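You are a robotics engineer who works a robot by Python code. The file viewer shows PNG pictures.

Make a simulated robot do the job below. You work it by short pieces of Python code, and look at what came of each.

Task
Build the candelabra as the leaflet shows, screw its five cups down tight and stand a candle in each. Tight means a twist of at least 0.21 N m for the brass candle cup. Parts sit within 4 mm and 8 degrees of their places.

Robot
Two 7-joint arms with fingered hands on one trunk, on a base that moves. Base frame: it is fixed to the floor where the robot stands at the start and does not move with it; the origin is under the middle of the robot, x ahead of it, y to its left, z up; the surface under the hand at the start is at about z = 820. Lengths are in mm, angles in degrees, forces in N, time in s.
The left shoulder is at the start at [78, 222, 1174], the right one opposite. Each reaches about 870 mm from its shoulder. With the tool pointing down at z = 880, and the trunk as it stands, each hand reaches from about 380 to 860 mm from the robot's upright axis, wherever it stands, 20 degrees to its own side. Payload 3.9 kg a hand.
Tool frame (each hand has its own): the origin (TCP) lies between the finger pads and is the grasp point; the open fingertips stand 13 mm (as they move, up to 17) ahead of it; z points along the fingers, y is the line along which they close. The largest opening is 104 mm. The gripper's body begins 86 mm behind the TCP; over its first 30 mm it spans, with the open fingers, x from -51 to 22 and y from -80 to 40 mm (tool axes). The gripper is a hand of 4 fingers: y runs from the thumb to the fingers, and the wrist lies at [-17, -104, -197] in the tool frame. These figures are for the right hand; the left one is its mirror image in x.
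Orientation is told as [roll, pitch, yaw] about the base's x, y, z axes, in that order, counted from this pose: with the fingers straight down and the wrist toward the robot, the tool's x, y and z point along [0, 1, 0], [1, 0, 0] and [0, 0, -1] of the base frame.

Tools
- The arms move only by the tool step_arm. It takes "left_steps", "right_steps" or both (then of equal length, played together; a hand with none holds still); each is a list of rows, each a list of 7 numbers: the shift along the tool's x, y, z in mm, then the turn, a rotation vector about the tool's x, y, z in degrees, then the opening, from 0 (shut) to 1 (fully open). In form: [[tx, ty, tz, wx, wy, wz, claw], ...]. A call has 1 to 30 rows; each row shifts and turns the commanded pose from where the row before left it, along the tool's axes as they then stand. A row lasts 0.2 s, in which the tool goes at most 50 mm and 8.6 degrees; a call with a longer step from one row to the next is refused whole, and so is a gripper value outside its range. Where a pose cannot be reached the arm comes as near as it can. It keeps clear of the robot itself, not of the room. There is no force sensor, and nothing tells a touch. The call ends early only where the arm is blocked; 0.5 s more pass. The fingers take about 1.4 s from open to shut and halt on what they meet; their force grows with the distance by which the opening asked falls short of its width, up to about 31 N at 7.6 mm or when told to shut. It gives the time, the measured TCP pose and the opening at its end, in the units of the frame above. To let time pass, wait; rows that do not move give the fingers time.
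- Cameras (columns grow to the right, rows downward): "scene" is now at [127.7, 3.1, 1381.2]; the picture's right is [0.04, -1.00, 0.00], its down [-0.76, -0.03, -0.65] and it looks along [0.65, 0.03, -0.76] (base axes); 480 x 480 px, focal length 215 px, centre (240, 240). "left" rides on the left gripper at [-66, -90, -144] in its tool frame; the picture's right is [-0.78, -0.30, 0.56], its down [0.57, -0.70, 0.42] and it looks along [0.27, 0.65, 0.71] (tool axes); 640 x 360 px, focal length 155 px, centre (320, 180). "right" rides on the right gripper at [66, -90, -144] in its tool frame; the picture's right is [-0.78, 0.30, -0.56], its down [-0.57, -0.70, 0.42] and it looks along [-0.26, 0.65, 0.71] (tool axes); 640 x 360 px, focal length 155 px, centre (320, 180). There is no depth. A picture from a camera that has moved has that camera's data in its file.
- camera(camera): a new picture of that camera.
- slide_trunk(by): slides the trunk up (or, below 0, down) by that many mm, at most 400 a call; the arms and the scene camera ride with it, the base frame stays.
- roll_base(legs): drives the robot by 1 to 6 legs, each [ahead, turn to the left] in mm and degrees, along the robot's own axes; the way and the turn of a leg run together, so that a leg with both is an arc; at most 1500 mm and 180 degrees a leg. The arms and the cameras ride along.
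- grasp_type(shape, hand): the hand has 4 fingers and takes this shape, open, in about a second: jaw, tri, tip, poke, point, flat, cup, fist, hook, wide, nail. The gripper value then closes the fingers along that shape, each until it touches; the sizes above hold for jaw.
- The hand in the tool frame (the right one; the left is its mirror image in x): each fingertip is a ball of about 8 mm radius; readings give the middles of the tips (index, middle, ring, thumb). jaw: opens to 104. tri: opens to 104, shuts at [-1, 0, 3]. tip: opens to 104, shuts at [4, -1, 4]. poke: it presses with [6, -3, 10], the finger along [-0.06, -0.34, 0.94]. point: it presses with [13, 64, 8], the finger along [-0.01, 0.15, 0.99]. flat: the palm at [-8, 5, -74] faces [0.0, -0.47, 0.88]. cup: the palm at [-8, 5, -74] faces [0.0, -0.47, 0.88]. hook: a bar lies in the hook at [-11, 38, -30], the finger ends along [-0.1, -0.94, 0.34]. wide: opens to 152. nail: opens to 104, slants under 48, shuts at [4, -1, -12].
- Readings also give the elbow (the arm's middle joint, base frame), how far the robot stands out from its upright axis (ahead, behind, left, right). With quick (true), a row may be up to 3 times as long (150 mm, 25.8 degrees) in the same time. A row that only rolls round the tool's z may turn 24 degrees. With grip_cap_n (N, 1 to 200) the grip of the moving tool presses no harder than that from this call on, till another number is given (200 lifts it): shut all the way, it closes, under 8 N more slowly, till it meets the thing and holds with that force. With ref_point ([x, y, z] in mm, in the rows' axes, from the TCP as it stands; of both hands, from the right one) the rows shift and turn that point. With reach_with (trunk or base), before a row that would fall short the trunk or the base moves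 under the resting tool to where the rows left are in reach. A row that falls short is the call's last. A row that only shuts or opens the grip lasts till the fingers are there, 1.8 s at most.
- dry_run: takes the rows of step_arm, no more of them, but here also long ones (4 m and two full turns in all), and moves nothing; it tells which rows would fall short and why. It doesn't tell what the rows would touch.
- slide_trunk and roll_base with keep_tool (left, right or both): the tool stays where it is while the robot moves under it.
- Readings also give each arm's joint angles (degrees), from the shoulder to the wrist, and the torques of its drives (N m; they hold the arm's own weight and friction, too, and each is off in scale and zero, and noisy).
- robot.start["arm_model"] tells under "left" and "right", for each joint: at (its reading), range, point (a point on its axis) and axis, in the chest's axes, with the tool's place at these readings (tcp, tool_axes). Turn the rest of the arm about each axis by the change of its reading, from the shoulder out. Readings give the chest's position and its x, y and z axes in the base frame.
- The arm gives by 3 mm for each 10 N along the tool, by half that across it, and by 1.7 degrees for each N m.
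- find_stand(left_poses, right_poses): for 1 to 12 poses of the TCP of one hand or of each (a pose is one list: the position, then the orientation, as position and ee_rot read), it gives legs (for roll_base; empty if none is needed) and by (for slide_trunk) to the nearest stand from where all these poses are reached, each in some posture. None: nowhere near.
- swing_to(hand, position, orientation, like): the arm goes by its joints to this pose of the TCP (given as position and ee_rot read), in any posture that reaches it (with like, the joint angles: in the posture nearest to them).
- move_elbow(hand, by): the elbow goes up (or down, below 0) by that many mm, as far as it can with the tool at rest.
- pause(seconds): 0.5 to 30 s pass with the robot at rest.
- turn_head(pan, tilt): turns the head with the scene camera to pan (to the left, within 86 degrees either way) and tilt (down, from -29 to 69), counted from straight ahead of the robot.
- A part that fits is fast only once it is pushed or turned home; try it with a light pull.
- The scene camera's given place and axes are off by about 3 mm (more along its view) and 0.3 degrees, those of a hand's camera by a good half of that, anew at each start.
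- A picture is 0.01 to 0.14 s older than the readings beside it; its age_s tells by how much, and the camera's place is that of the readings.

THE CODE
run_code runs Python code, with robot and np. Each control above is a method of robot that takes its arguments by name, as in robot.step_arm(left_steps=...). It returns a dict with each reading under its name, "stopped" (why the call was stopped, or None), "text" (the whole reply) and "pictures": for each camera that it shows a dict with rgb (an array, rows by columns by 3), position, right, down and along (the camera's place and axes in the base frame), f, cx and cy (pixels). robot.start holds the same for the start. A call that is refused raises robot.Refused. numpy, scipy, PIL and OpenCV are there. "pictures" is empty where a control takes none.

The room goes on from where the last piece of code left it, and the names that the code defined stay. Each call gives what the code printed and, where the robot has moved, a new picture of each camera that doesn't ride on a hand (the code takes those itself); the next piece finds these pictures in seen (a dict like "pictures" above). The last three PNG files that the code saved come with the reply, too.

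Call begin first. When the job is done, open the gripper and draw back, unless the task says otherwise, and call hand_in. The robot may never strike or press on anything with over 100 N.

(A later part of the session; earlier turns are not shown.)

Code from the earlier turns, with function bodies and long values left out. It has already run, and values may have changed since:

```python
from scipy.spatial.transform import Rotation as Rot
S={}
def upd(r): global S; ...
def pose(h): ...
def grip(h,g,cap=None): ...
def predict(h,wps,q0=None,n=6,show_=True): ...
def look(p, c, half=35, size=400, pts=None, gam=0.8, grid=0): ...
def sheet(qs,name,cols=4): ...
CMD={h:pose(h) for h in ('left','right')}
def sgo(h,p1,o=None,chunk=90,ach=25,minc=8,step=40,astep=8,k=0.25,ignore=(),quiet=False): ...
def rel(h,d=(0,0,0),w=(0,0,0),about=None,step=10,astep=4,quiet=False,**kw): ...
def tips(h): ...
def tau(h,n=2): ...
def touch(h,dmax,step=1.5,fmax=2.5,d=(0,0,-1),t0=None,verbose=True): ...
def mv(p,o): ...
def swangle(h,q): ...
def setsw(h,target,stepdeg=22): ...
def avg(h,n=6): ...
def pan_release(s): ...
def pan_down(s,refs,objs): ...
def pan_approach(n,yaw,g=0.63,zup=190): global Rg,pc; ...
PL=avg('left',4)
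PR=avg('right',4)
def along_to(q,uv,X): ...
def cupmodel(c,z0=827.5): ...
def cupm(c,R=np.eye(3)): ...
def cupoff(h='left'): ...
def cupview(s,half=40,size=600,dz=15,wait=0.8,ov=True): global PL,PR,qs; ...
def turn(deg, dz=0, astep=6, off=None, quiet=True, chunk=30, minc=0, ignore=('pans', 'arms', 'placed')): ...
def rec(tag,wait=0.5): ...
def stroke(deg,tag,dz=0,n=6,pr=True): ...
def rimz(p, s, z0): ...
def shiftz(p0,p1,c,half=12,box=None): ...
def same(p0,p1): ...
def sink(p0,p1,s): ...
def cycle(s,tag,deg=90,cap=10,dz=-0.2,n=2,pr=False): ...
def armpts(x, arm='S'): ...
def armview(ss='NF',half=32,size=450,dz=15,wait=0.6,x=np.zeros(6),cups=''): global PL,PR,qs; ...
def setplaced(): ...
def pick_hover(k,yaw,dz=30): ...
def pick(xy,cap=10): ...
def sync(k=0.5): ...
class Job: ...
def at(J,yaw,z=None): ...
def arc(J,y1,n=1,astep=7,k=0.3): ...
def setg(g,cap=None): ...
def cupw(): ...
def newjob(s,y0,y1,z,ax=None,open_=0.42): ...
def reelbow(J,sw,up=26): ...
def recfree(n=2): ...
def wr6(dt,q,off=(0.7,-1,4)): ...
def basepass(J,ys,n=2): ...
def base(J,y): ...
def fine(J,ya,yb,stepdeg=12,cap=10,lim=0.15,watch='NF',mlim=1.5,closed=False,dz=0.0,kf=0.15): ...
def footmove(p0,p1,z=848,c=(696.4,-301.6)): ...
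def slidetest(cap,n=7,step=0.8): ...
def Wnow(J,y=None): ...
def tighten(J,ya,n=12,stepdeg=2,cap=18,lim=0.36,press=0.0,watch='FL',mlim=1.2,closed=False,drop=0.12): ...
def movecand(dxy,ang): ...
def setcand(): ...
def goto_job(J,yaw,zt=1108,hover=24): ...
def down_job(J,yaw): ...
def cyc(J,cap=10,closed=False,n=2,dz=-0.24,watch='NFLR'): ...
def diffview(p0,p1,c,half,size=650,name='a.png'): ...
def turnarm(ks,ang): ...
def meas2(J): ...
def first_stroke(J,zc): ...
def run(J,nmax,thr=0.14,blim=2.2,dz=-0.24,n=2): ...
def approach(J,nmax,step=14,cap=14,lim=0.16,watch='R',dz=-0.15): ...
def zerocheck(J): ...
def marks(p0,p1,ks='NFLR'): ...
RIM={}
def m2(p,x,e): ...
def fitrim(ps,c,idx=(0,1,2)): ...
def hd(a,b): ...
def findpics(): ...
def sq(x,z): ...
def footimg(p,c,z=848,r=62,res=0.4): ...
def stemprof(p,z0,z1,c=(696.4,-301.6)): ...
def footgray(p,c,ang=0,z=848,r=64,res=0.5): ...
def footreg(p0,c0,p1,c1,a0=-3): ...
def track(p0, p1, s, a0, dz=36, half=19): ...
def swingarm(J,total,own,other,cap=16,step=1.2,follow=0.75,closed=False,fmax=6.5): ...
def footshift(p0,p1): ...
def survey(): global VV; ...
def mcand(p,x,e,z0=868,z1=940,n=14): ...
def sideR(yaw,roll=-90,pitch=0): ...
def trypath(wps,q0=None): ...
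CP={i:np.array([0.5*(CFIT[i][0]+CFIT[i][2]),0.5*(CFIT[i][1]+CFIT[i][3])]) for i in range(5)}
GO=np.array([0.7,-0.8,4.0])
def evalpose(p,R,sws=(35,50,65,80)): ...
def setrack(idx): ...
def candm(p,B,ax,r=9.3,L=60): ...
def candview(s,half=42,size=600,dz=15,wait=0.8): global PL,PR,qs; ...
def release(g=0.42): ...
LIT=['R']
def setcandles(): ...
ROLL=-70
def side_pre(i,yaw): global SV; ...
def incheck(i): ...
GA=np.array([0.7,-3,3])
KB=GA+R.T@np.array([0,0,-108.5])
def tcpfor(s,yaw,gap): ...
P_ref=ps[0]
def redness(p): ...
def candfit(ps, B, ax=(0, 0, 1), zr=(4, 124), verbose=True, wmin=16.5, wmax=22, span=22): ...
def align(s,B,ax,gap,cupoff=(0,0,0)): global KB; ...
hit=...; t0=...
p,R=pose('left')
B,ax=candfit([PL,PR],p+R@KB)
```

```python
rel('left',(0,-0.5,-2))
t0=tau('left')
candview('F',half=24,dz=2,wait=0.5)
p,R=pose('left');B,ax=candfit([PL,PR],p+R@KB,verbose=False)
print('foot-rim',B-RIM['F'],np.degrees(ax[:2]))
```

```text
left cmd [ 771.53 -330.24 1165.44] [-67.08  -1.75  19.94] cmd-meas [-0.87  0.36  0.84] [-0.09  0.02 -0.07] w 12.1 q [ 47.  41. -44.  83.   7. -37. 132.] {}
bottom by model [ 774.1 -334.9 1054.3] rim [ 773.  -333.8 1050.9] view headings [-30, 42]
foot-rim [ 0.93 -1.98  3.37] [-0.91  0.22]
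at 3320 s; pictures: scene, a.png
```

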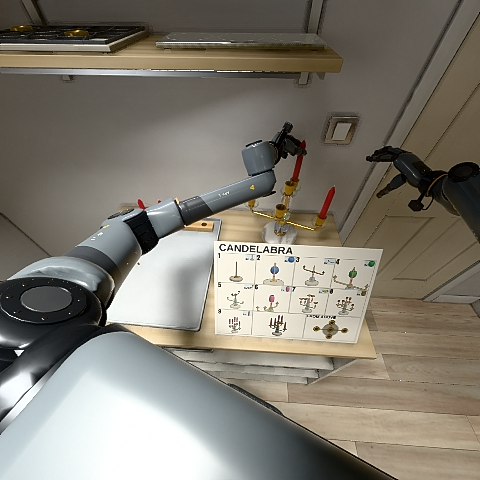

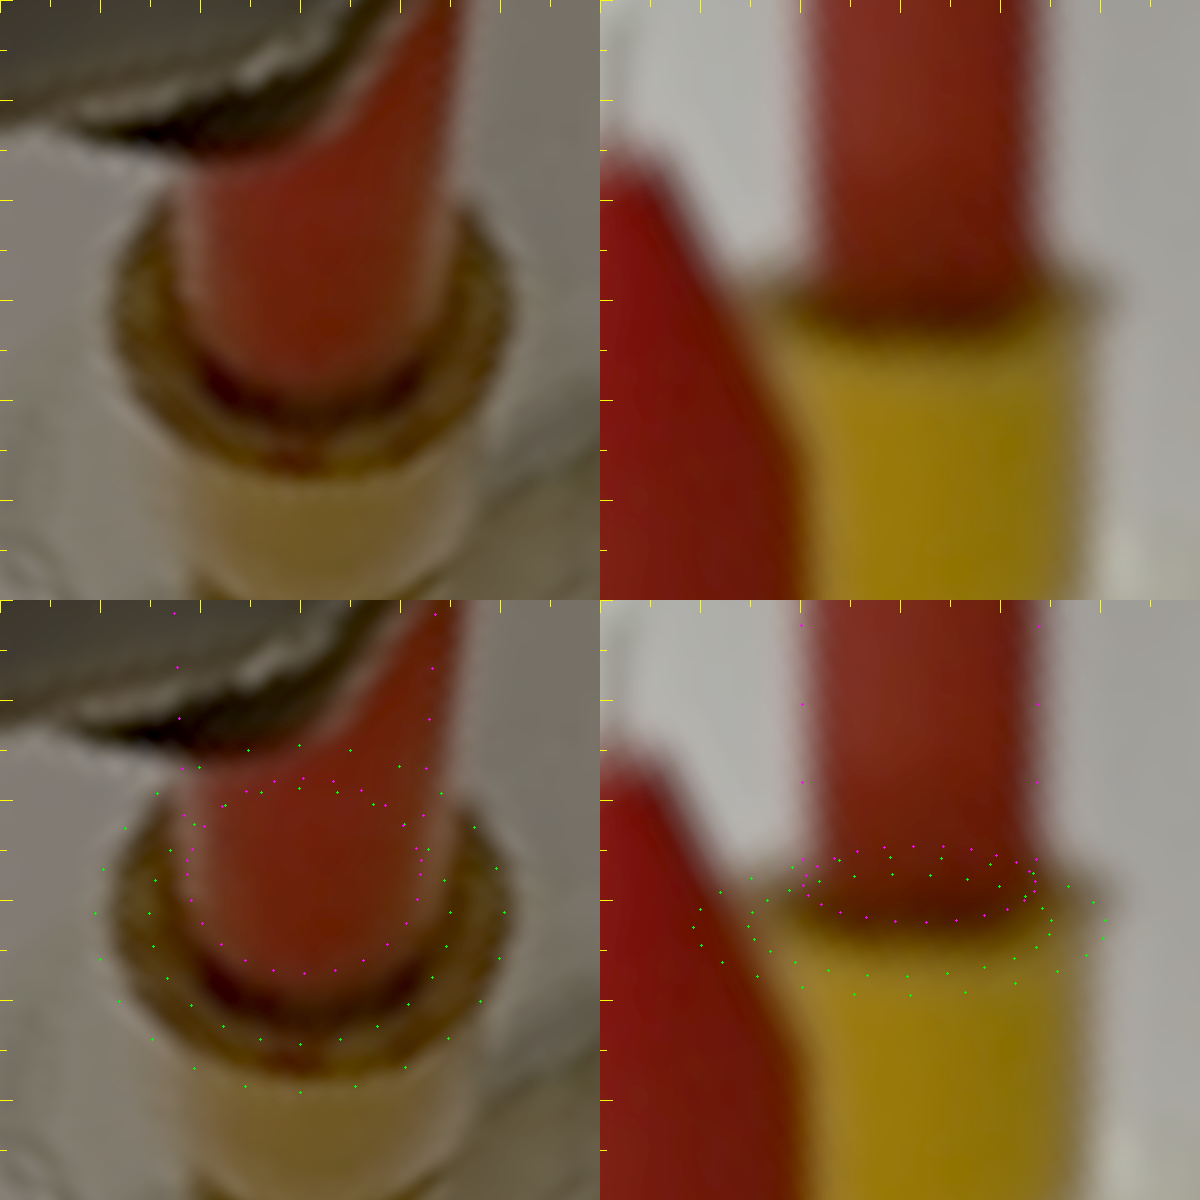

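```python
rel('left',(-0.8,0.4,0),quiet=True)
hit,t0=touch('left',4.5,1.5,1.3,t0=t0)
print(hit)
candview('F',half=24,dz=2,wait=0.5)
```

```text
z 1163.9 1164.1 F [ 1.5  -0.86 -0.17]
  z 1162.4 1162.6 F [ 0.47 -0.69 -0.02]
  z 1160.9 1161.0 F [-0.72  0.59  0.28]
False
bottom by model [ 772.1 -334.2 1050.4] rim [ 773.  -333.8 1050.9] view headings [-30, 42]
at 3325 s; pictures: scene, a.png
```

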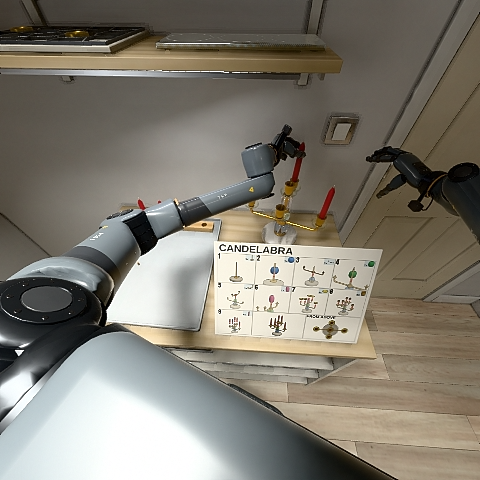

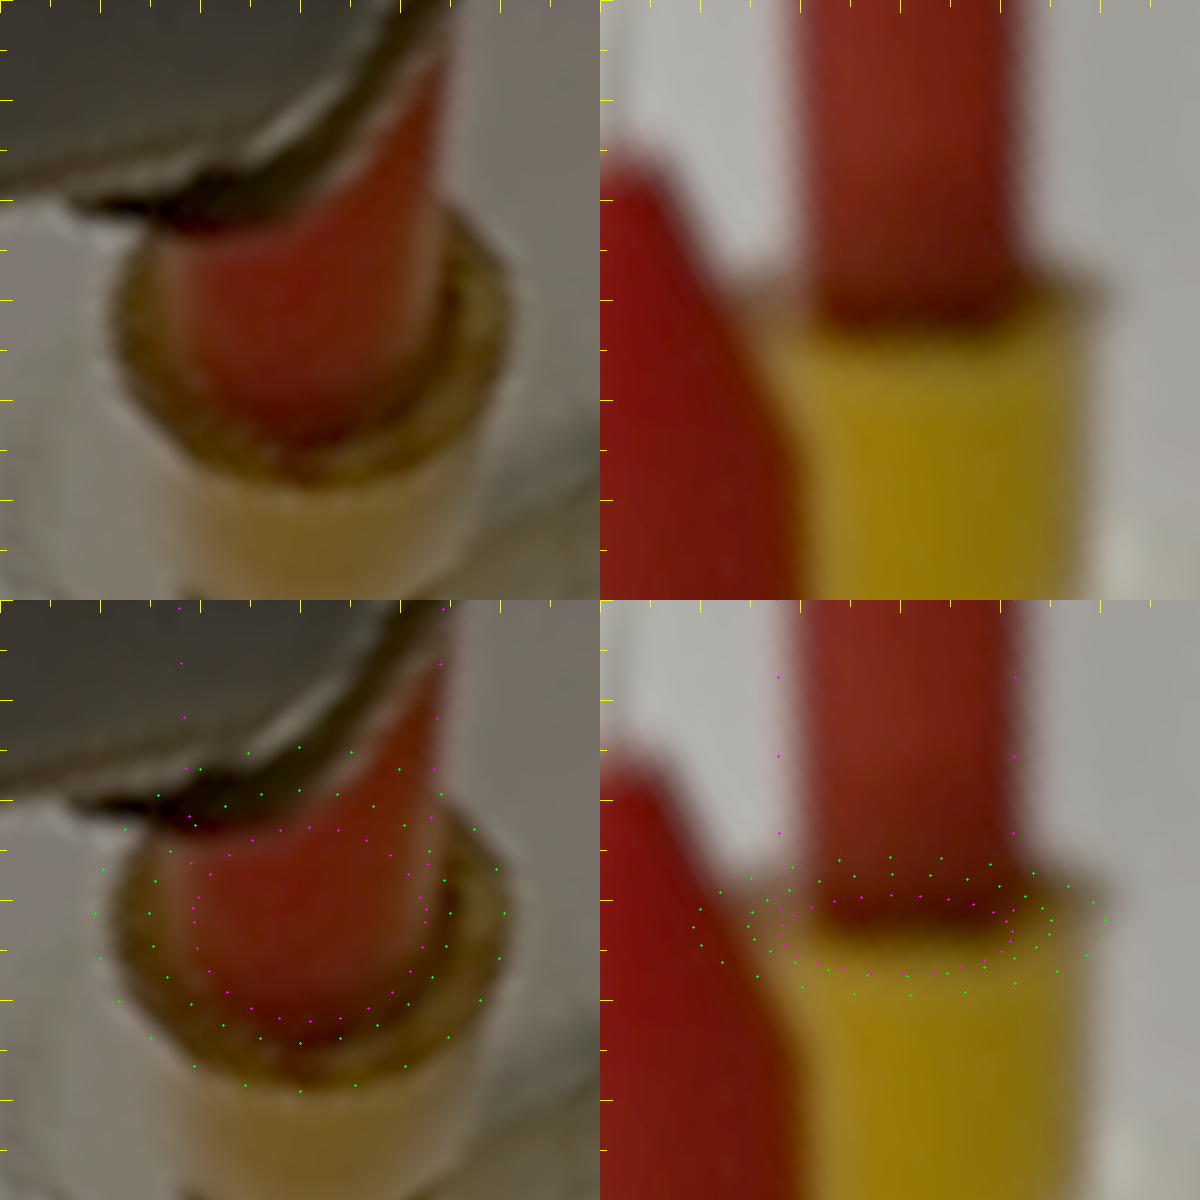

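```python
rel('left',(-0.4,-0.5,0),quiet=True)
hit,t0=touch('left',15,2.5,1.4,t0=t0)
if not hit: hit,t0=touch('left',7,1.0,1.2,t0=t0)
print(hit)
candview('F',half=90,dz=50,wait=0.5)
p,R=pose('left');B,ax=candfit([PL,PR],p+R@KB,zr=(28,124))
print('foot-rim',B-RIM['F'],np.degrees(ax[:2]),S['left_fingertips'])
```

```text
z 1158.4 1158.3 F [-0.06 -0.11  0.02]
  z 1155.9 1155.1 F [ 0.71 -0.63 -0.03]
  z 1153.4 1153.0 F [-0.28  0.73  0.51]
  z 1150.9 1150.5 F [ 0.49 -0.22  0.03]
  z 1148.4 1148.4 F [ 0.61 -0.03  0.16]
  z 1145.9 1145.4 F [-0.08  0.58  0.24]
  z 1144.9 1145.0 F [ 0.63 -0.08  0.23]
  z 1143.9 1144.2 F [0.52 0.15 0.13]
  z 1142.9 1142.0 F [ 1.16 -0.42  0.45]
  z 1141.9 1142.0 F [ 1.04 -0.3   0.38]
  z 1140.9 1142.5 F [ 1.9  -0.33  3.25]
True
bottom by model [ 772.2 -333.7 1031.9] rim [ 773.  -333.8 1050.9] view headings [-30, 42]
 view 0 h [113, 116, 118, 120, 123] w 18.8
 view 1 h [28, 30, 33, 36, 38, 40, 43, 46, 48, 50, 53, 56, 58, 60, 63, 120] w 16.9
 foot [ 766.9 -341.3 1031.9] tilt [2.  2.8] rms 0.14
foot-rim [ -6.07  -7.51 -19.03] [2.01 2.81] [[-8.3, 11.6, 4.2], [10.5, 12.1, 4.0], [30.0, -4.0, -64.0], [0.0, -18.2, 3.3]]
at 3343 s; pictures: scene, a.png
```

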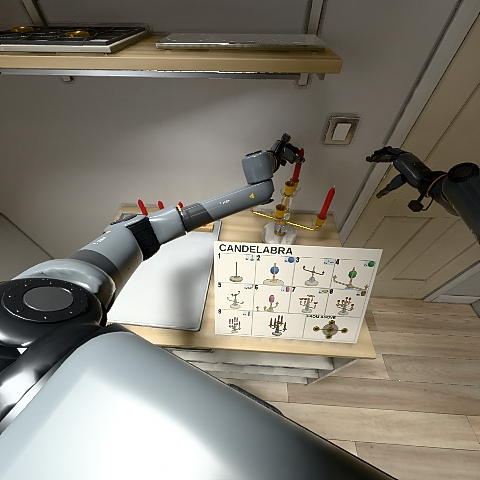

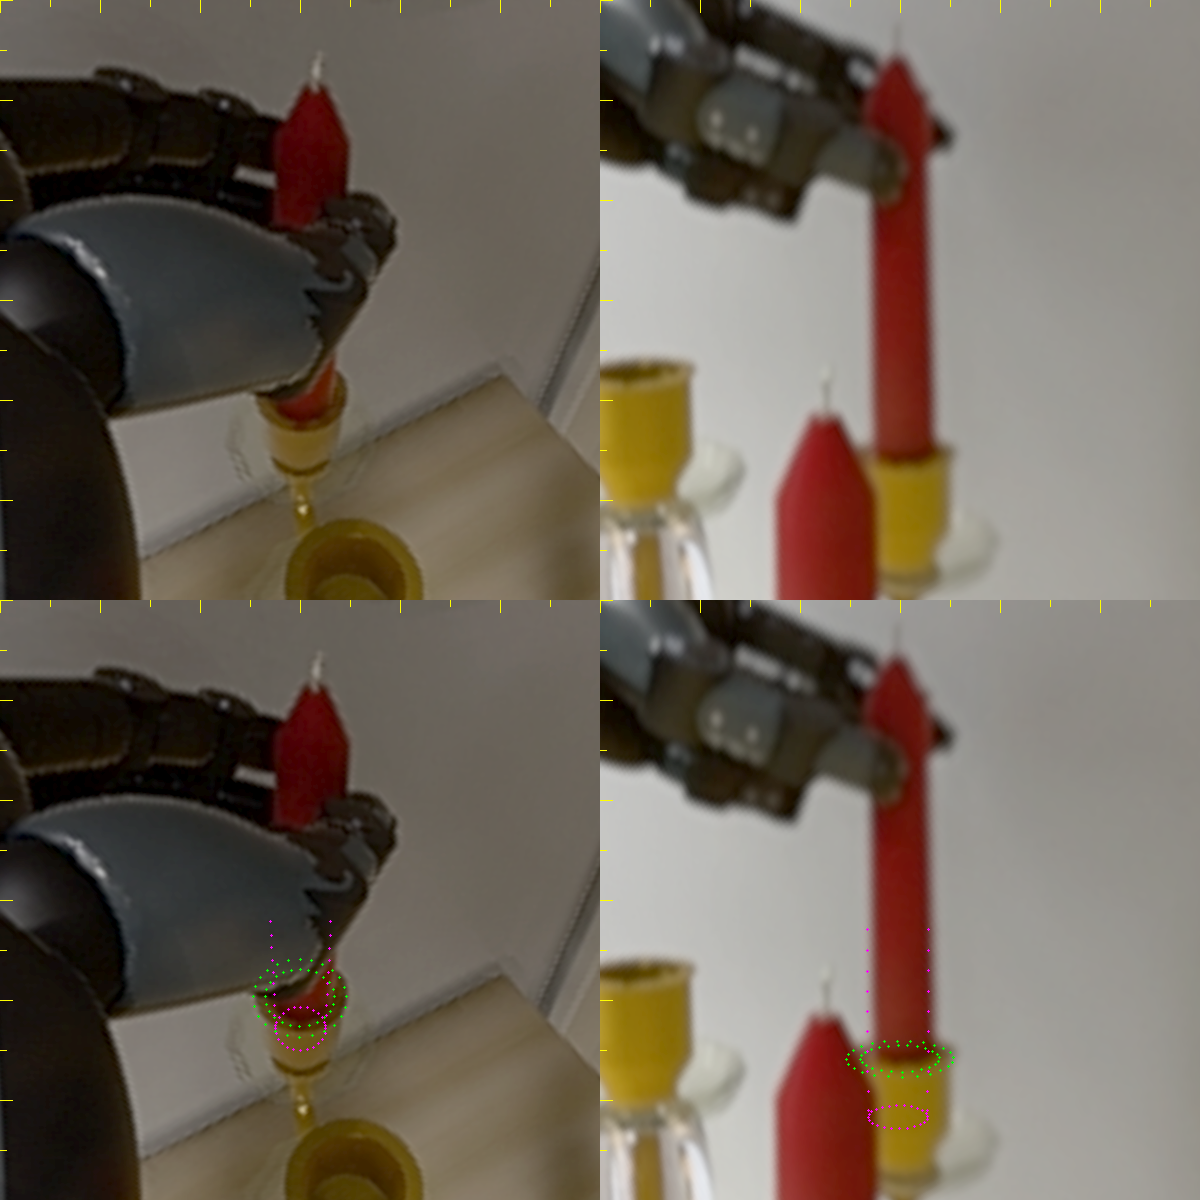

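```python
rel('left',(0,0,0.7),quiet=True)
rel('left',w=(-0.4,1.4,0),about=RIM['F']-[0,0,21],astep=0.7,quiet=True)
release(0.42)
candview('F',half=90,dz=50,wait=0.5)
print(tips('left'))
```

```text
43.8
bottom by model [ 772.3 -335.3 1031.5] rim [ 773.  -333.8 1050.9] view headings [-31, 42]
[[ 803.32 -328.08 1149.45]
 [ 800.61 -320.73 1130.4 ]
 [ 745.27 -275.54 1135.61]
 [ 745.34 -343.99 1140.58]]
at 3350 s; pictures: scene, a.png
```

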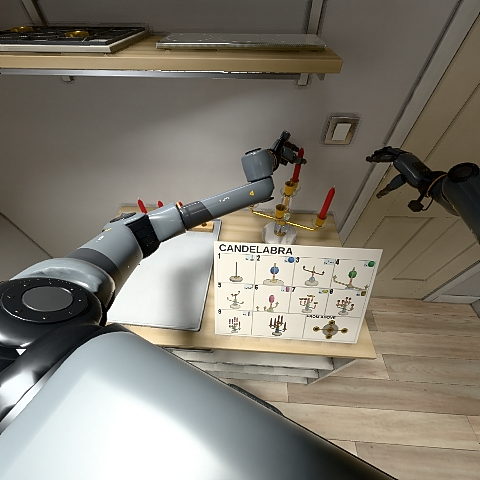

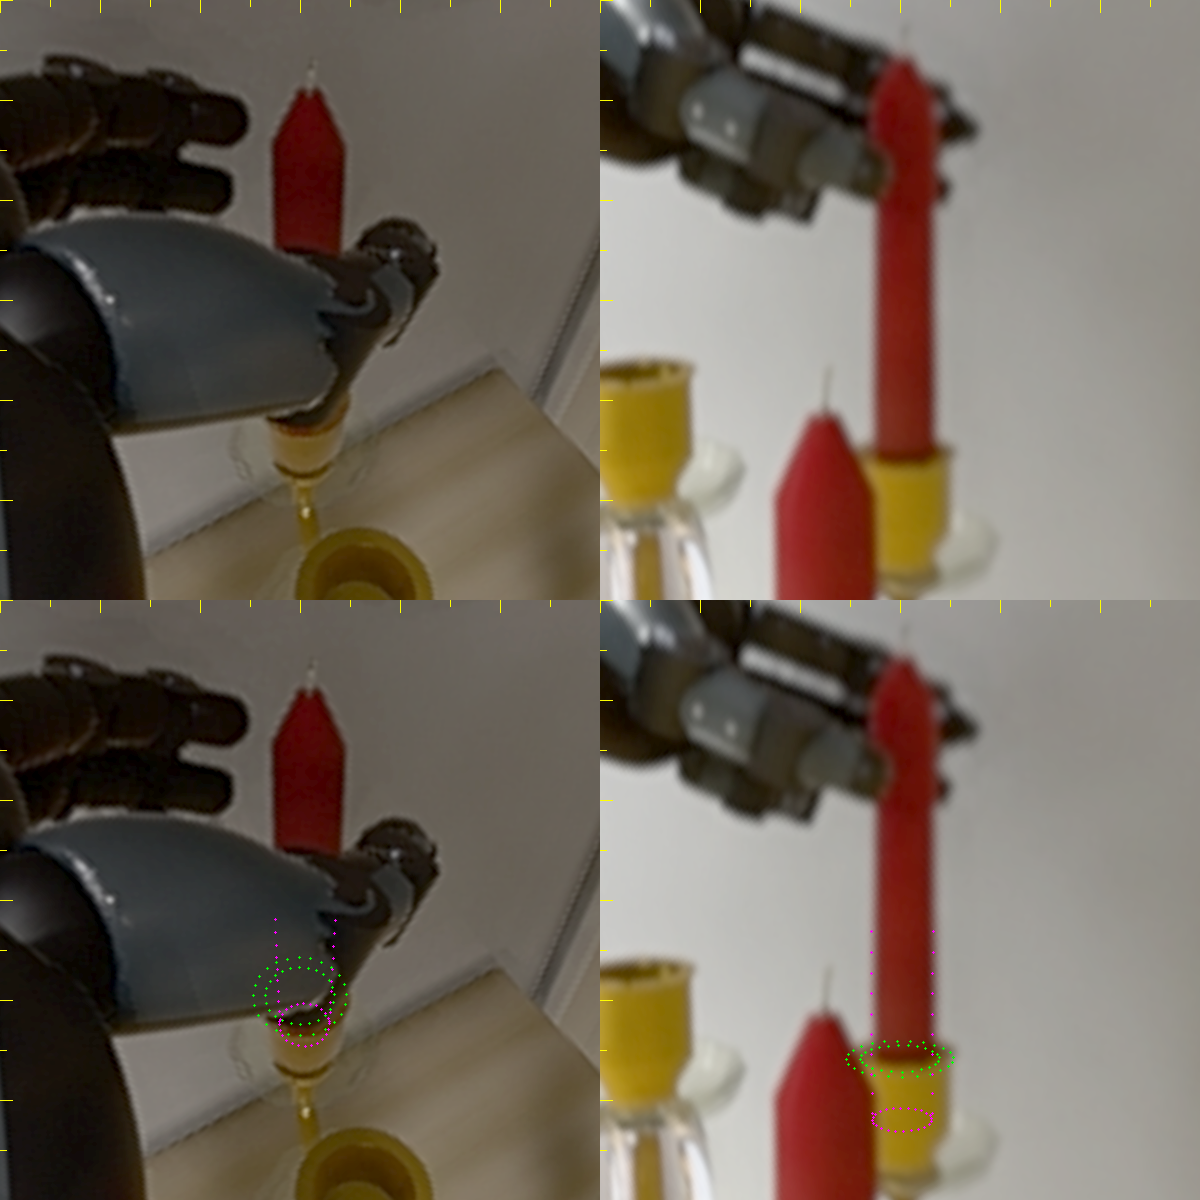

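```python
R=CMD['left'][1];rel('left',-60*R[:,2],step=8)
LIT.append('F');setcandles()
upd(robot.pause(seconds=0.5));pl=avg('left',4);pr=avg('right',4)
sheet([look(p_,RIM['F']+[0,0,50],90,600,[np.array([RIM['F']+[0,0,z] for z in (0,40,80,122)])],gam=0.7) for p_ in (pl,pr)],'a.png',2)
sgo('left',(740,-200,1180),sideR(20,ROLL),step=25,astep=4)
sgo('left',(680,-60,1170),sideR(30,ROLL),step=30,astep=5)
sgo('left',(640,150,1130),sideR(50,ROLL),step=30,astep=5)
print(swangle('left',S['left_joint angles']),[j['range'] for j in robot.start['arm_model']['left']['joints']] if 'joints' in robot.start['arm_model']['left'] else robot.start['arm_model']['left'].keys())
setrack([1,2]);R=sideR(62,ROLL);t=np.array([*CP[3],936])-R@GO
q=predict('left',[(t-75*R[:,2]+[0,0,90],R),(t-75*R[:,2]+[0,0,20],(-55,0,62)),(t-55*R[:,2],R),(t,R)]);print(swangle('left',q))
```

```text
left cmd [ 754.12 -277.68 1165.81] [-66.98  -0.3   19.93] cmd-meas [-0.98  1.02  0.81] [-0.24  0.13 -0.07] w 43.8 q [ 40.  51. -42.  94.  11. -37. 132.] {}
left cmd [ 739.95 -200.57 1179.97] [-70.02  -0.08  20.02] cmd-meas [0.15 1.73 0.07] [-0.01  0.24 -0.07] w 43.8 q [ 29.  62. -34. 103.  12. -30. 135.] {}
left cmd [ 679.93  -59.92 1170.1 ] [-69.95  -0.05  30.03] cmd-meas [ 0.23 -0.22 -0.3 ] [-0.2   0.05 -0.08] w 43.8 q [ -8.  73.  -7. 119.   3. -30. 147.] {}
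left cmd [ 640.25  150.35 1129.58] [-69.97   0.05  49.97] cmd-meas [-0.75 -1.05  1.28] [ 0.07 -0.15  0.08] w 43.8 q [-38.  57.  19. 119.  -4. -25. 146.] {}
71.26495746944836 dict_keys(['at', 'range', 'point', 'axis', 'slides', 'tcp', 'tool_axes'])
   [ 665.83  290.57 1053.68] True [-29.  47.  19.  95. -10. -15. 144.] {}
   [665.83 290.57 983.68] True [-29.  57.   9.  92.  -5. -23. 142.] {}
   [682.43 281.75 956.84] True [-15.  32.  19.  78. -23.  -5. 138.] {}
   [728.06 257.48 938.03] True [ -4.  29.  19.  68. -26.  -4. 134.] {'rack': (37, 6)}
32.412109191507085
at 3360 s; pictures: scene, a.png
```

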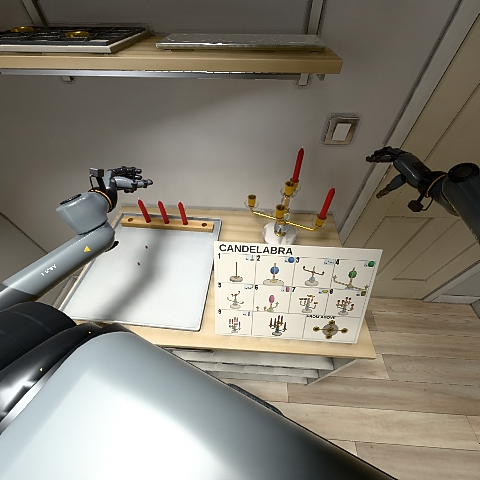

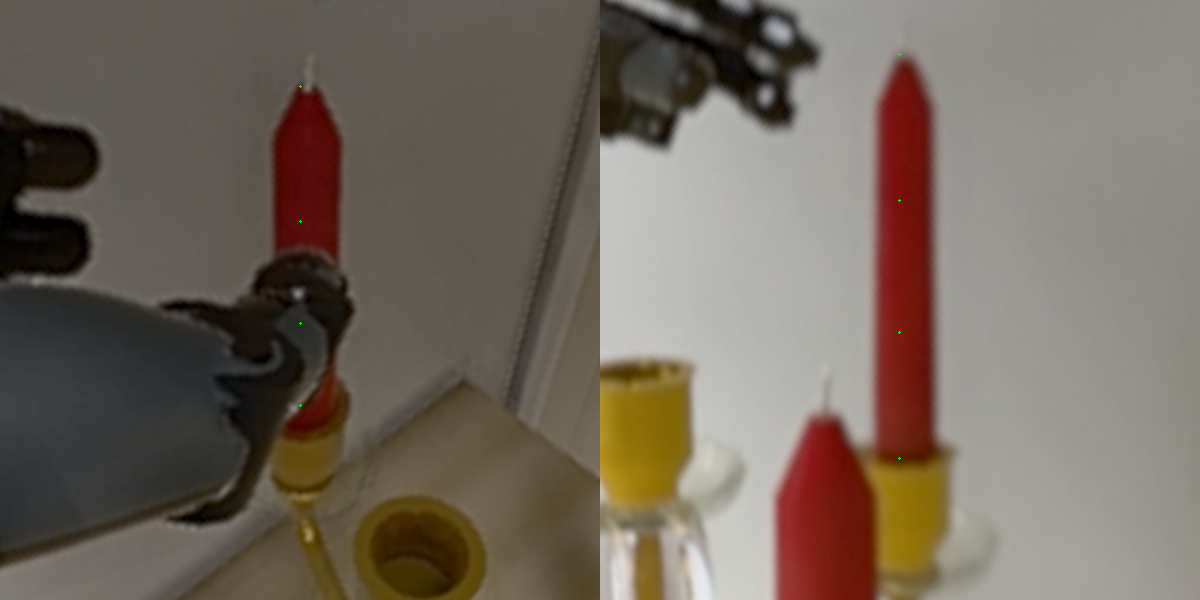

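```python
q_mid=np.array(S['left_joint angles'],float)
def tc(s,yaw,gap,roll):
    R=sideR(yaw,roll);return RIM[s]+[0,0,gap+108.5]-R@np.array([0.7,-3,4]),R
for roll in (-70,-79):
    print('ROLL',roll)
    for i,yaw in ((3,62),(2,58),(1,50)):
        setrack([j for j in (1,2,3) if j<i]);R=sideR(yaw,roll);t=np.array([*CP[i],936])-R@GO
        q=predict('left',[(t-75*R[:,2]+[0,0,90],R),(t-55*R[:,2],R)],show_=False);predict('left',[(t,R)],q0=q)
    for s,yaw in (('C',22),('N',10),('L',20)):
        q=predict('left',[((680,-60,1180),sideR(30,roll))],show_=False);print(s)
        predict('left',[tc(s,yaw,10,roll),tc(s,yaw,-22,roll)],q0=q)
setrack([1,2])
```

```text
ROLL -70
   [728.06 257.48 938.03] True [ -4.  29.  19.  68. -24.  -4. 133.] {'rack': (37, 6)}
   [724.8  176.45 938.03] True [ -6.  25.  15.  76. -31.  -8. 137.] {'rack': (38, 6)}
   [721.73  95.97 938.03] True [ -6.  25.   8.  80. -31.  -8. 136.] {'rack': (58, 6)}
C
   [ 697.26 -299.91 1207.43] True [ 39.  52. -41. 107.   5. -48. 141.] {'leaf': (57, 1), 'shelf': (44, 5), 'candles': (50, 6)}
   [ 697.26 -299.91 1175.43] True [ 36.  50. -42. 104.  -0. -45. 143.] {'leaf': (29, 1), 'shelf': (49, 5), 'candles': (41, 6)}
N
   [ 621.11 -270.99 1172.15] True [ 24.  62. -37. 119.   5. -35. 140.] {'leaf': (47, 2)}
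   [ 621.11 -270.99 1140.15] True [ 21.  59. -38. 117.  -0. -32. 140.] {'leaf': (16, 2), 'placed': (50, 6)}
L
   [ 742.22 -177.56 1111.43] True [ 22.  58. -33.  97.   2. -22. 139.] {'leaf': (57, 2)}
   [ 742.22 -177.56 1079.43] True [ 20.  53. -32.  93.  -2. -19. 139.] {'leaf': (49, 2)}
ROLL -79
   [727.82 257.61 937.45] True [  1.  21.  30.  63. -24.   8. 124.] {'table': (42, 2), 'rack': (37, 6), 'pegs': (40, 2)}
   [724.57 176.59 937.45] True [  0.  14.  27.  71. -31.   5. 126.] {'table': (41, 2), 'rack': (38, 6)}
   [721.52  96.14 937.45] True [ -2.  13.  18.  75. -30.   4. 127.] {'table': (41, 2), 'rack': (50, 6)}
C
   [ 697.16 -299.66 1206.85] True [ 31.  43. -34. 104.  -7. -40. 144.] {'leaf': (19, 1), 'candles': (48, 6)}
   [ 697.16 -299.66 1174.85] True [ 28.  41. -34. 101. -13. -37. 146.] {'leaf': (-7, 1), 'candles': (42, 6)}
N
   [ 621.06 -270.72 1171.58] True [ 17.  53. -32. 116.  -5. -27. 143.] {'leaf': (14, 2)}
   [ 621.06 -270.72 1139.58] True [ 13.  49. -31. 113. -10. -24. 142.] {'leaf': (-14, 2), 'placed': (49, 6)}
L
   [ 742.12 -177.3  1110.85] True [ 16.  47. -24.  92.  -8. -14. 142.] {'leaf': (46, 2)}
   [ 742.12 -177.3  1078.85] True [ 15.  42. -23.  88. -11. -10. 140.] {'leaf': (39, 2)}
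at 3360 s; pictures: none, as the robot has not moved
```

```python
R=sideR(62,ROLL);t=np.array([*CP[3],936])-R@GO
sgo('left',t-75*R[:,2]+[0,0,90],R,step=30,astep=5)
R,t=side_pre(3,62)
print(swangle('left',S['left_joint angles']))
```

```text
left cmd [ 665.82  290.78 1053.81] [-70.05  -0.    62.05] cmd-meas [ 0.02 -0.62 -0.39] [ 0.07  0.13 -0.15] w 43.4 q [-29.  47.  20.  96. -10. -16. 144.] {}
left cmd [682.34 281.69 956.86] [-69.96  -0.04  62.  ] cmd-meas [ 0.14  0.09 -0.04] [-0.08 -0.02 -0.  ] w 43.4 q [-16.  33.  19.  79. -22.  -6. 138.] {}
44.17234430065915
at 3367 s; pictures: scene, a.png
```

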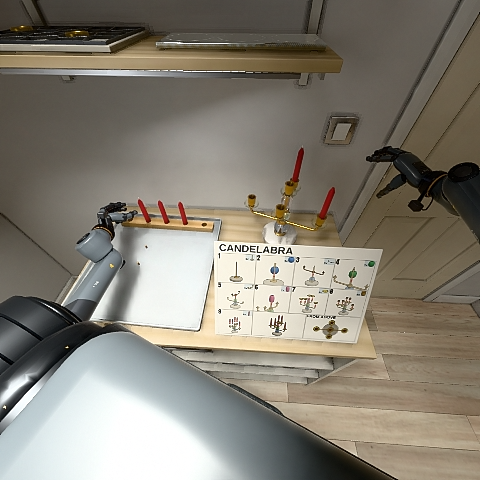

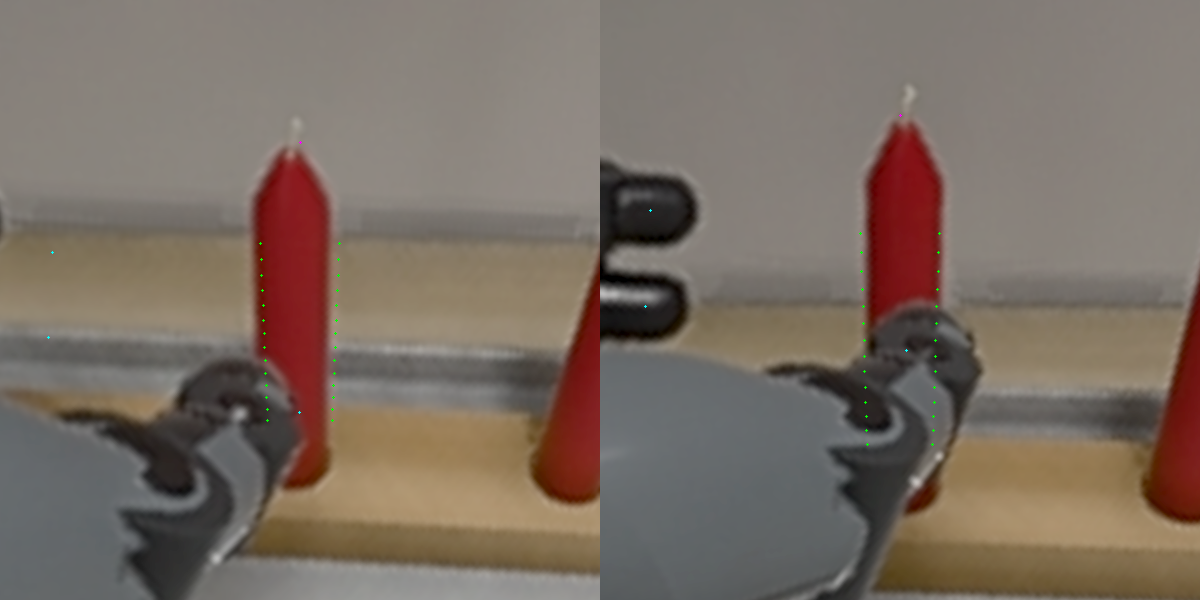

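```python
def pickup(i,yaw):
    global KB,P_ref
    R=sideR(yaw,ROLL);t=np.array([*CP[i],936])-R@np.array([0.7,-2.2,3.6])
    sgo('left',t-20*R[:,2],R,step=10,k=0.4,quiet=True);sgo('left',t,R,step=6,k=0.4)
    grip('left',0,8);upd(robot.pause(seconds=0.5));p,Rm=pose('left');KB=GA+Rm.T@np.array([0,0,-108.5])
    pa=avg('left',3);ca=p+Rm@GA
    rel('left',(0,0,10),step=3,quiet=True);rel('left',(0,0,35),step=6)
    upd(robot.pause(seconds=0.5));p,Rm=pose('left');c=p+Rm@GA;P_ref=avg('left',3);print(S['left_fingertips'])
    sheet([look(p_,c_+[0,0,-35],100,600,[np.array([c_+[0,0,z] for z in (-108.5,-50,0,35)])],gam=0.7) for p_,c_ in ((pa,ca),(P_ref,c),(avg('scene',3),c))],'a.png',3)
pickup(3,62)
```

```text
left cmd [729.51 258.09 937.93] [-69.96  -0.    62.  ] cmd-meas [-0.69  0.69 -0.07] [-0.03 -0.05  0.  ] w 43.4 q [ -5.  30.  19.  69. -24.  -4. 133.] {'rack': (37, 6)}
left w 14.5 [[-7.7, 13.3, 4.2], [10.9, 12.9, 4.1], [30.1, -6.9, -53.9], [0.1, -18.9, 3.2]]
left cmd [729.51 258.09 982.93] [-69.96  -0.    62.  ] cmd-meas [ 2.01 -0.51  1.13] [-0.08 -0.14  0.  ] w 14.2 q [-10.  38.  14.  77. -19. -11. 138.] {}
[[-8.2, 13.6, 2.9], [10.9, 12.9, 4.1], [30.2, -4.4, -65.1], [0.1, -17.2, 3.2]]
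at 3375 s; pictures: scene, a.png
```

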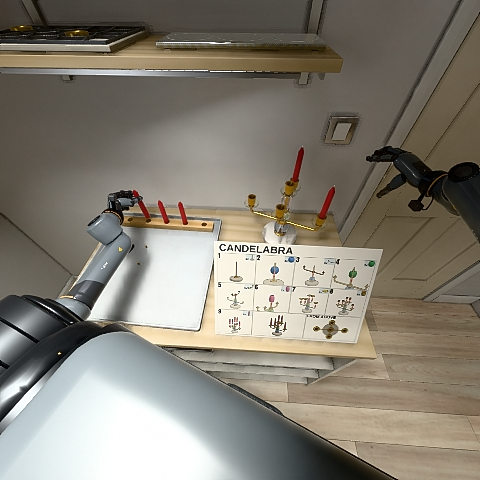

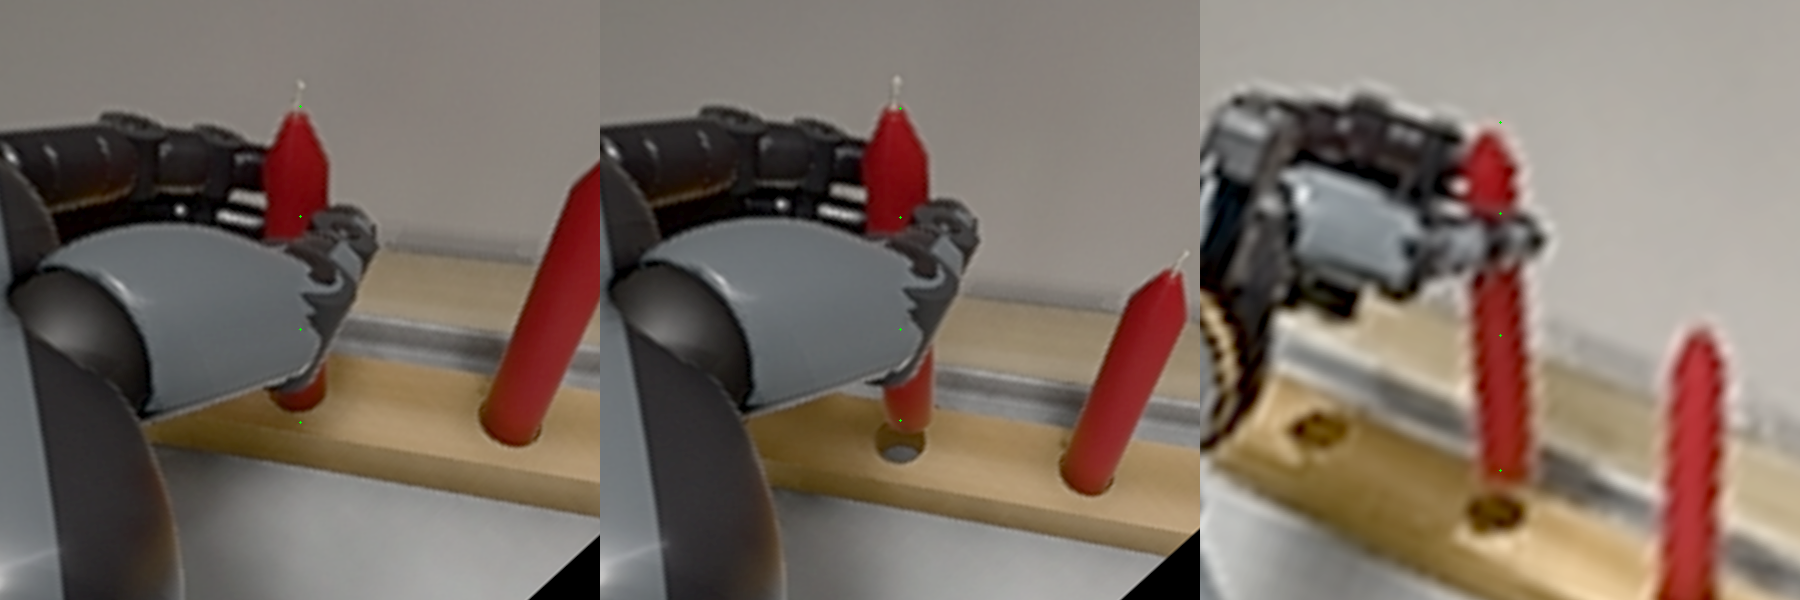

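```python
sgo('left',(690,240,1070),sideR(58,ROLL),step=14,astep=3,quiet=True)
sgo('left',(640,150,1130),sideR(50,ROLL),step=16,astep=3)
setsw('left',78)
p_,R_=tcpfor('C',22,14)
wps=[((680,-60,1185),sideR(30,ROLL)),((680,-200,p_[2]),sideR(23,ROLL)),(p_,R_)]
q=predict('left',wps+[tcpfor('C',22,-24)]);print(swangle('left',q),S['left_fingertips'])
```

```text
left cmd [ 640.02  150.17 1130.07] [-70.    -0.02  50.05] cmd-meas [-0.08 -0.53 -0.23] [-0.06  0.05 -0.15] w 14.7 q [-38.  57.  19. 119.  -5. -26. 147.] {}
swivel 72.3 [-39.  58.  19. 119.  -6. -25. 149.]
   [ 680.  -60. 1185.] True [ -8.  78.  -7. 120.   4. -30. 152.] {}
   [ 680.   -200.   1211.08] True [ 25.  70. -32. 119.   9. -41. 146.] {'shelf': (53, 5)}
   [ 697.65 -300.36 1211.08] True [ 41.  53. -43. 107.   6. -48. 142.] {'shelf': (41, 5)}
   [ 697.65 -300.36 1173.08] True [ 37.  51. -44. 104.  -0. -45. 145.] {'leaf': (29, 1), 'shelf': (46, 5), 'candles': (50, 6)}
61.697332707085295 [[-8.3, 12.3, 4.2], [9.9, 11.8, 2.8], [30.2, -4.4, -65.1], [-0.6, -18.0, 3.1]]
at 3380 s; pictures: scene
```

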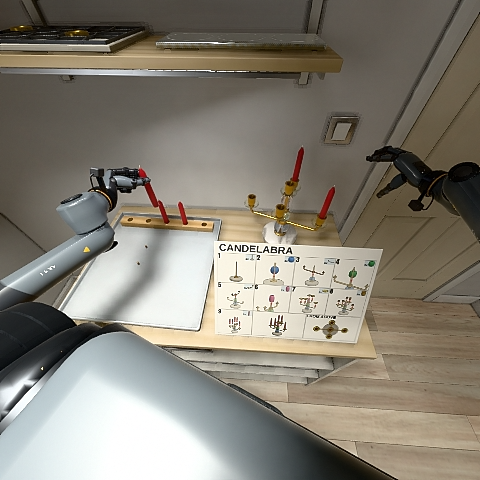

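```python
for w in wps[:2]: sgo('left',*w,step=20,astep=3,minc=15)
sgo('left',*wps[2],step=14,astep=3,k=0.4,minc=15)
print(S['left_fingertips'],swangle('left',S['left_joint angles']))
predict('left',[tcpfor('C',22,-24)])
candview('C',half=100,dz=65,wait=0.5)
p,R=pose('left');B,ax=candfit([PL,PR],p+R@KB+6*R[:,2]*[1,1,0],(0,0.04,1))
print('foot-rim',B-RIM['C'],'foot in tool',R.T@(B-p),'axis in tool',R.T@ax)
```

```text
left cmd [ 679.82  -60.08 1185.22] [-70.     0.03  30.  ] cmd-meas [ 0.52  0.22 -0.68] [ 0.04 -0.06 -0.  ] w 14.7 q [ -8.  75.  -6. 120.   6. -31. 147.] {}
left cmd [ 679.8  -200.03 1211.16] [-69.98   0.    23.05] cmd-meas [ 0.6   0.07 -0.24] [-0.07 -0.03 -0.15] w 14.7 q [ 23.  66. -29. 119.   9. -43. 141.] {}
left cmd [ 697.27 -300.86 1210.89] [-70.08   0.08  21.88] cmd-meas [0.57 0.74 0.29] [ 0.16 -0.07  0.18] w 14.7 q [ 39.  51. -40. 107.   6. -48. 140.] {}
[[-8.3, 12.3, 4.2], [9.9, 11.8, 2.8], [30.2, -4.4, -65.1], [-0.1, -16.9, 3.2]] 60.053334222265605
   [ 697.65 -300.36 1173.08] True [ 35.  49. -41. 105.  -0. -46. 142.] {'leaf': (26, 1), 'shelf': (47, 5), 'candles': (50, 6)}
bottom by model [ 694.6 -305.8 1100.4] rim [ 695.8 -304.3 1086.9] view headings [-32, 56]
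 view 0 h [6, 9, 12, 14, 16, 109] w 19.8
 view 1 h [4, 6, 9, 12, 14, 16, 19, 22, 24, 26, 29, 32, 34, 36, 39, 42, 44, 46, 49, 52, 54, 56, 59, 62, 64, 66, 69, 72, 74, 76, 79, 82, 84, 86, 89, 92, 102] w 18.2
 foot [ 695.1 -309.  1100.4] tilt [1.7 2.9] rms 0.1
foot-rim [-0.75 -4.71 13.54] foot in tool [101.47  -3.96  43.4 ] axis in tool [-0.93  0.04 -0.37]
at 3390 s; pictures: scene, a.png
```

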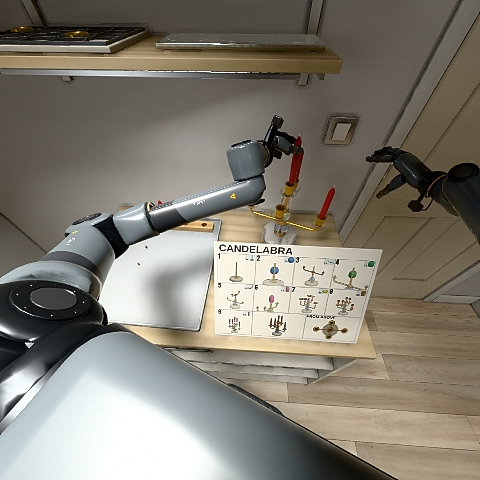

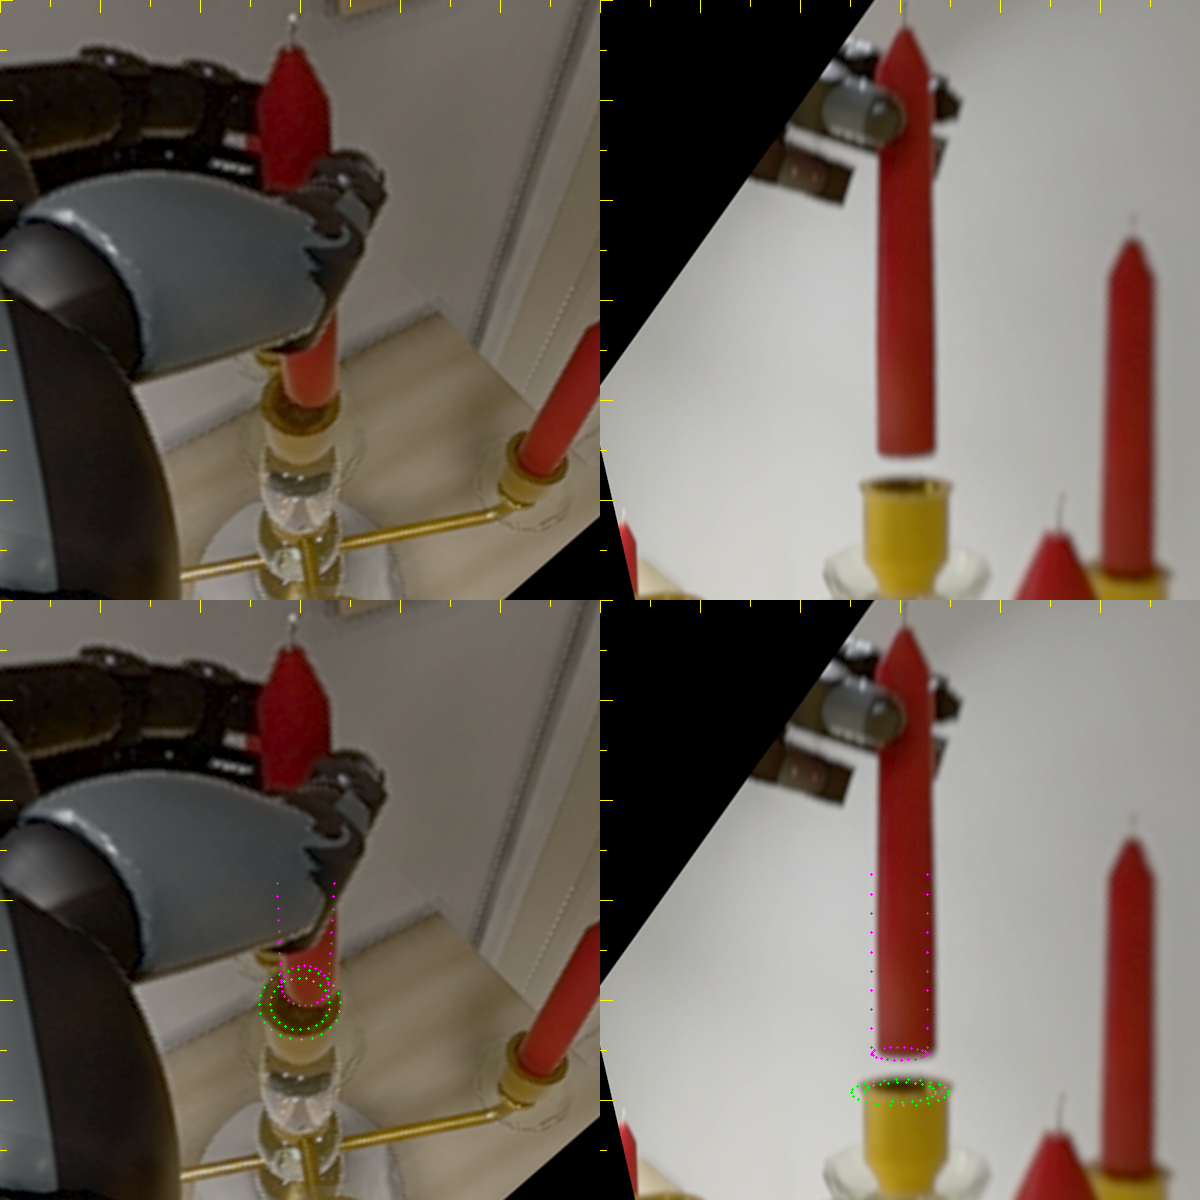

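```python
ax=np.array([np.radians(1.3),np.radians(2.2),1]);ax/=np.linalg.norm(ax)
align('C',B,ax,4,cupoff=(1.9,-1.3,0))
t0=tau('left')
candview('C',half=24,dz=4,wait=0.5)
```

```text
left cmd [ 696.91 -301.73 1201.13] [-68.62  -1.81  21.69] cmd-meas [-0.09 -0.73  0.23] [-0.02 -0.02 -0.01] w 14.7 q [ 39.  51. -41. 106.   3. -48. 139.] {}
bottom by model [ 697.9 -304.1 1090.5] rim [ 695.8 -304.3 1086.9] view headings [-29, 56]
at 3392 s; pictures: scene, a.png
```

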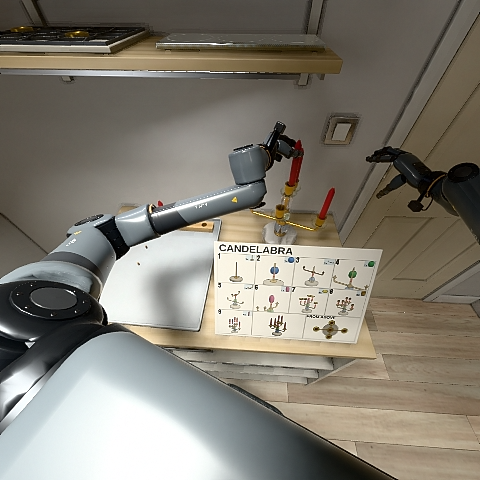

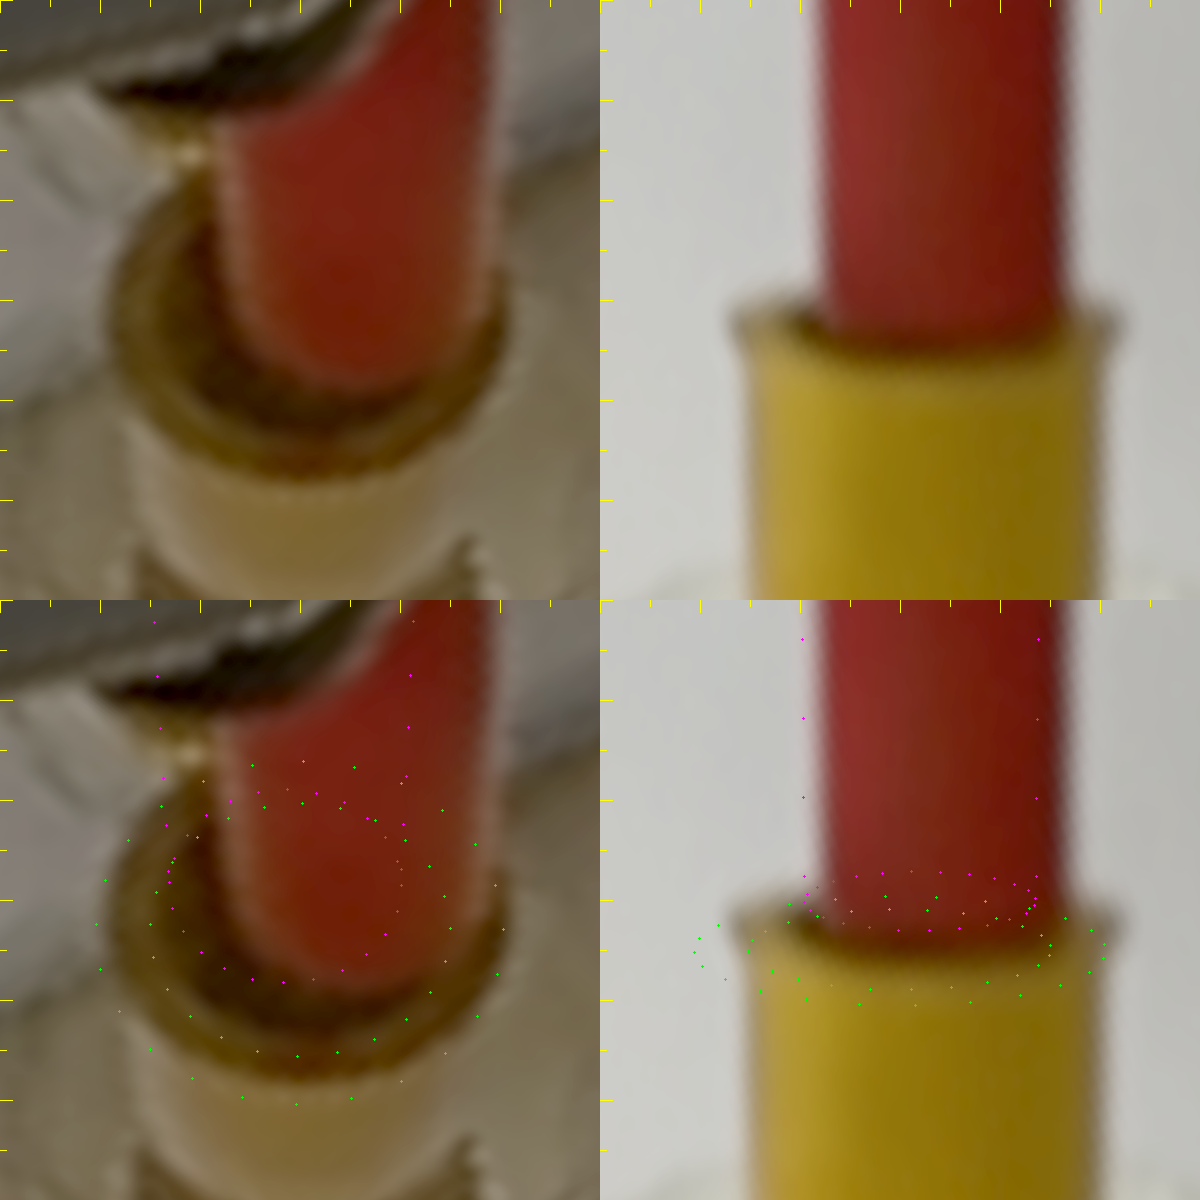

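```python
rel('left',(0,0,3))
candview('C',half=85,dz=70,wait=0.5)
p,R=pose('left');B,ax=candfit([PL,PR],p+R@KB,(0,0.02,1))
print('foot-rim',B-RIM['C'],'foot in tool',R.T@(B-p),'axis in tool',R.T@ax,S['left_fingertips'])
sheet([look(p_,RIM['C']+[0,0,4],24,600,gam=0.65) for p_ in (PL,PR)],'b.png',2)
```

```text
left cmd [ 696.91 -301.73 1204.13] [-68.62  -1.81  21.69] cmd-meas [ 0.51 -0.13  1.13] [-0.02 -0.02 -0.01] w 13.1 q [ 39.  51. -41. 106.   4. -48. 138.] {}
bottom by model [ 697.6 -304.9 1093.1] rim [ 695.8 -304.3 1086.9] view headings [-29, 56]
 view 0 h [14, 16, 19, 24, 112, 116, 119] w 20.4
 view 1 h [4, 6, 9, 12, 14, 16, 19, 22, 24, 26, 29, 32, 34, 36, 39, 42, 44, 46, 49, 52, 54, 56, 59, 62, 64, 66, 69, 72, 74, 76, 79, 82, 84, 86, 89, 92, 94, 122] w 18.0
 foot [ 696.1 -309.7 1093.1] tilt [1.3 2.4] rms 0.12
foot-rim [ 0.27 -5.39  6.22] foot in tool [99.97 -7.13 46.96] axis in tool [-0.92  0.07 -0.39] [[-8.3, 12.3, 4.2], [9.9, 11.8, 2.8], [30.2, -4.4, -65.1], [0.1, -16.7, 3.3]]
at 3393 s; pictures: scene, a.png, b.png
```

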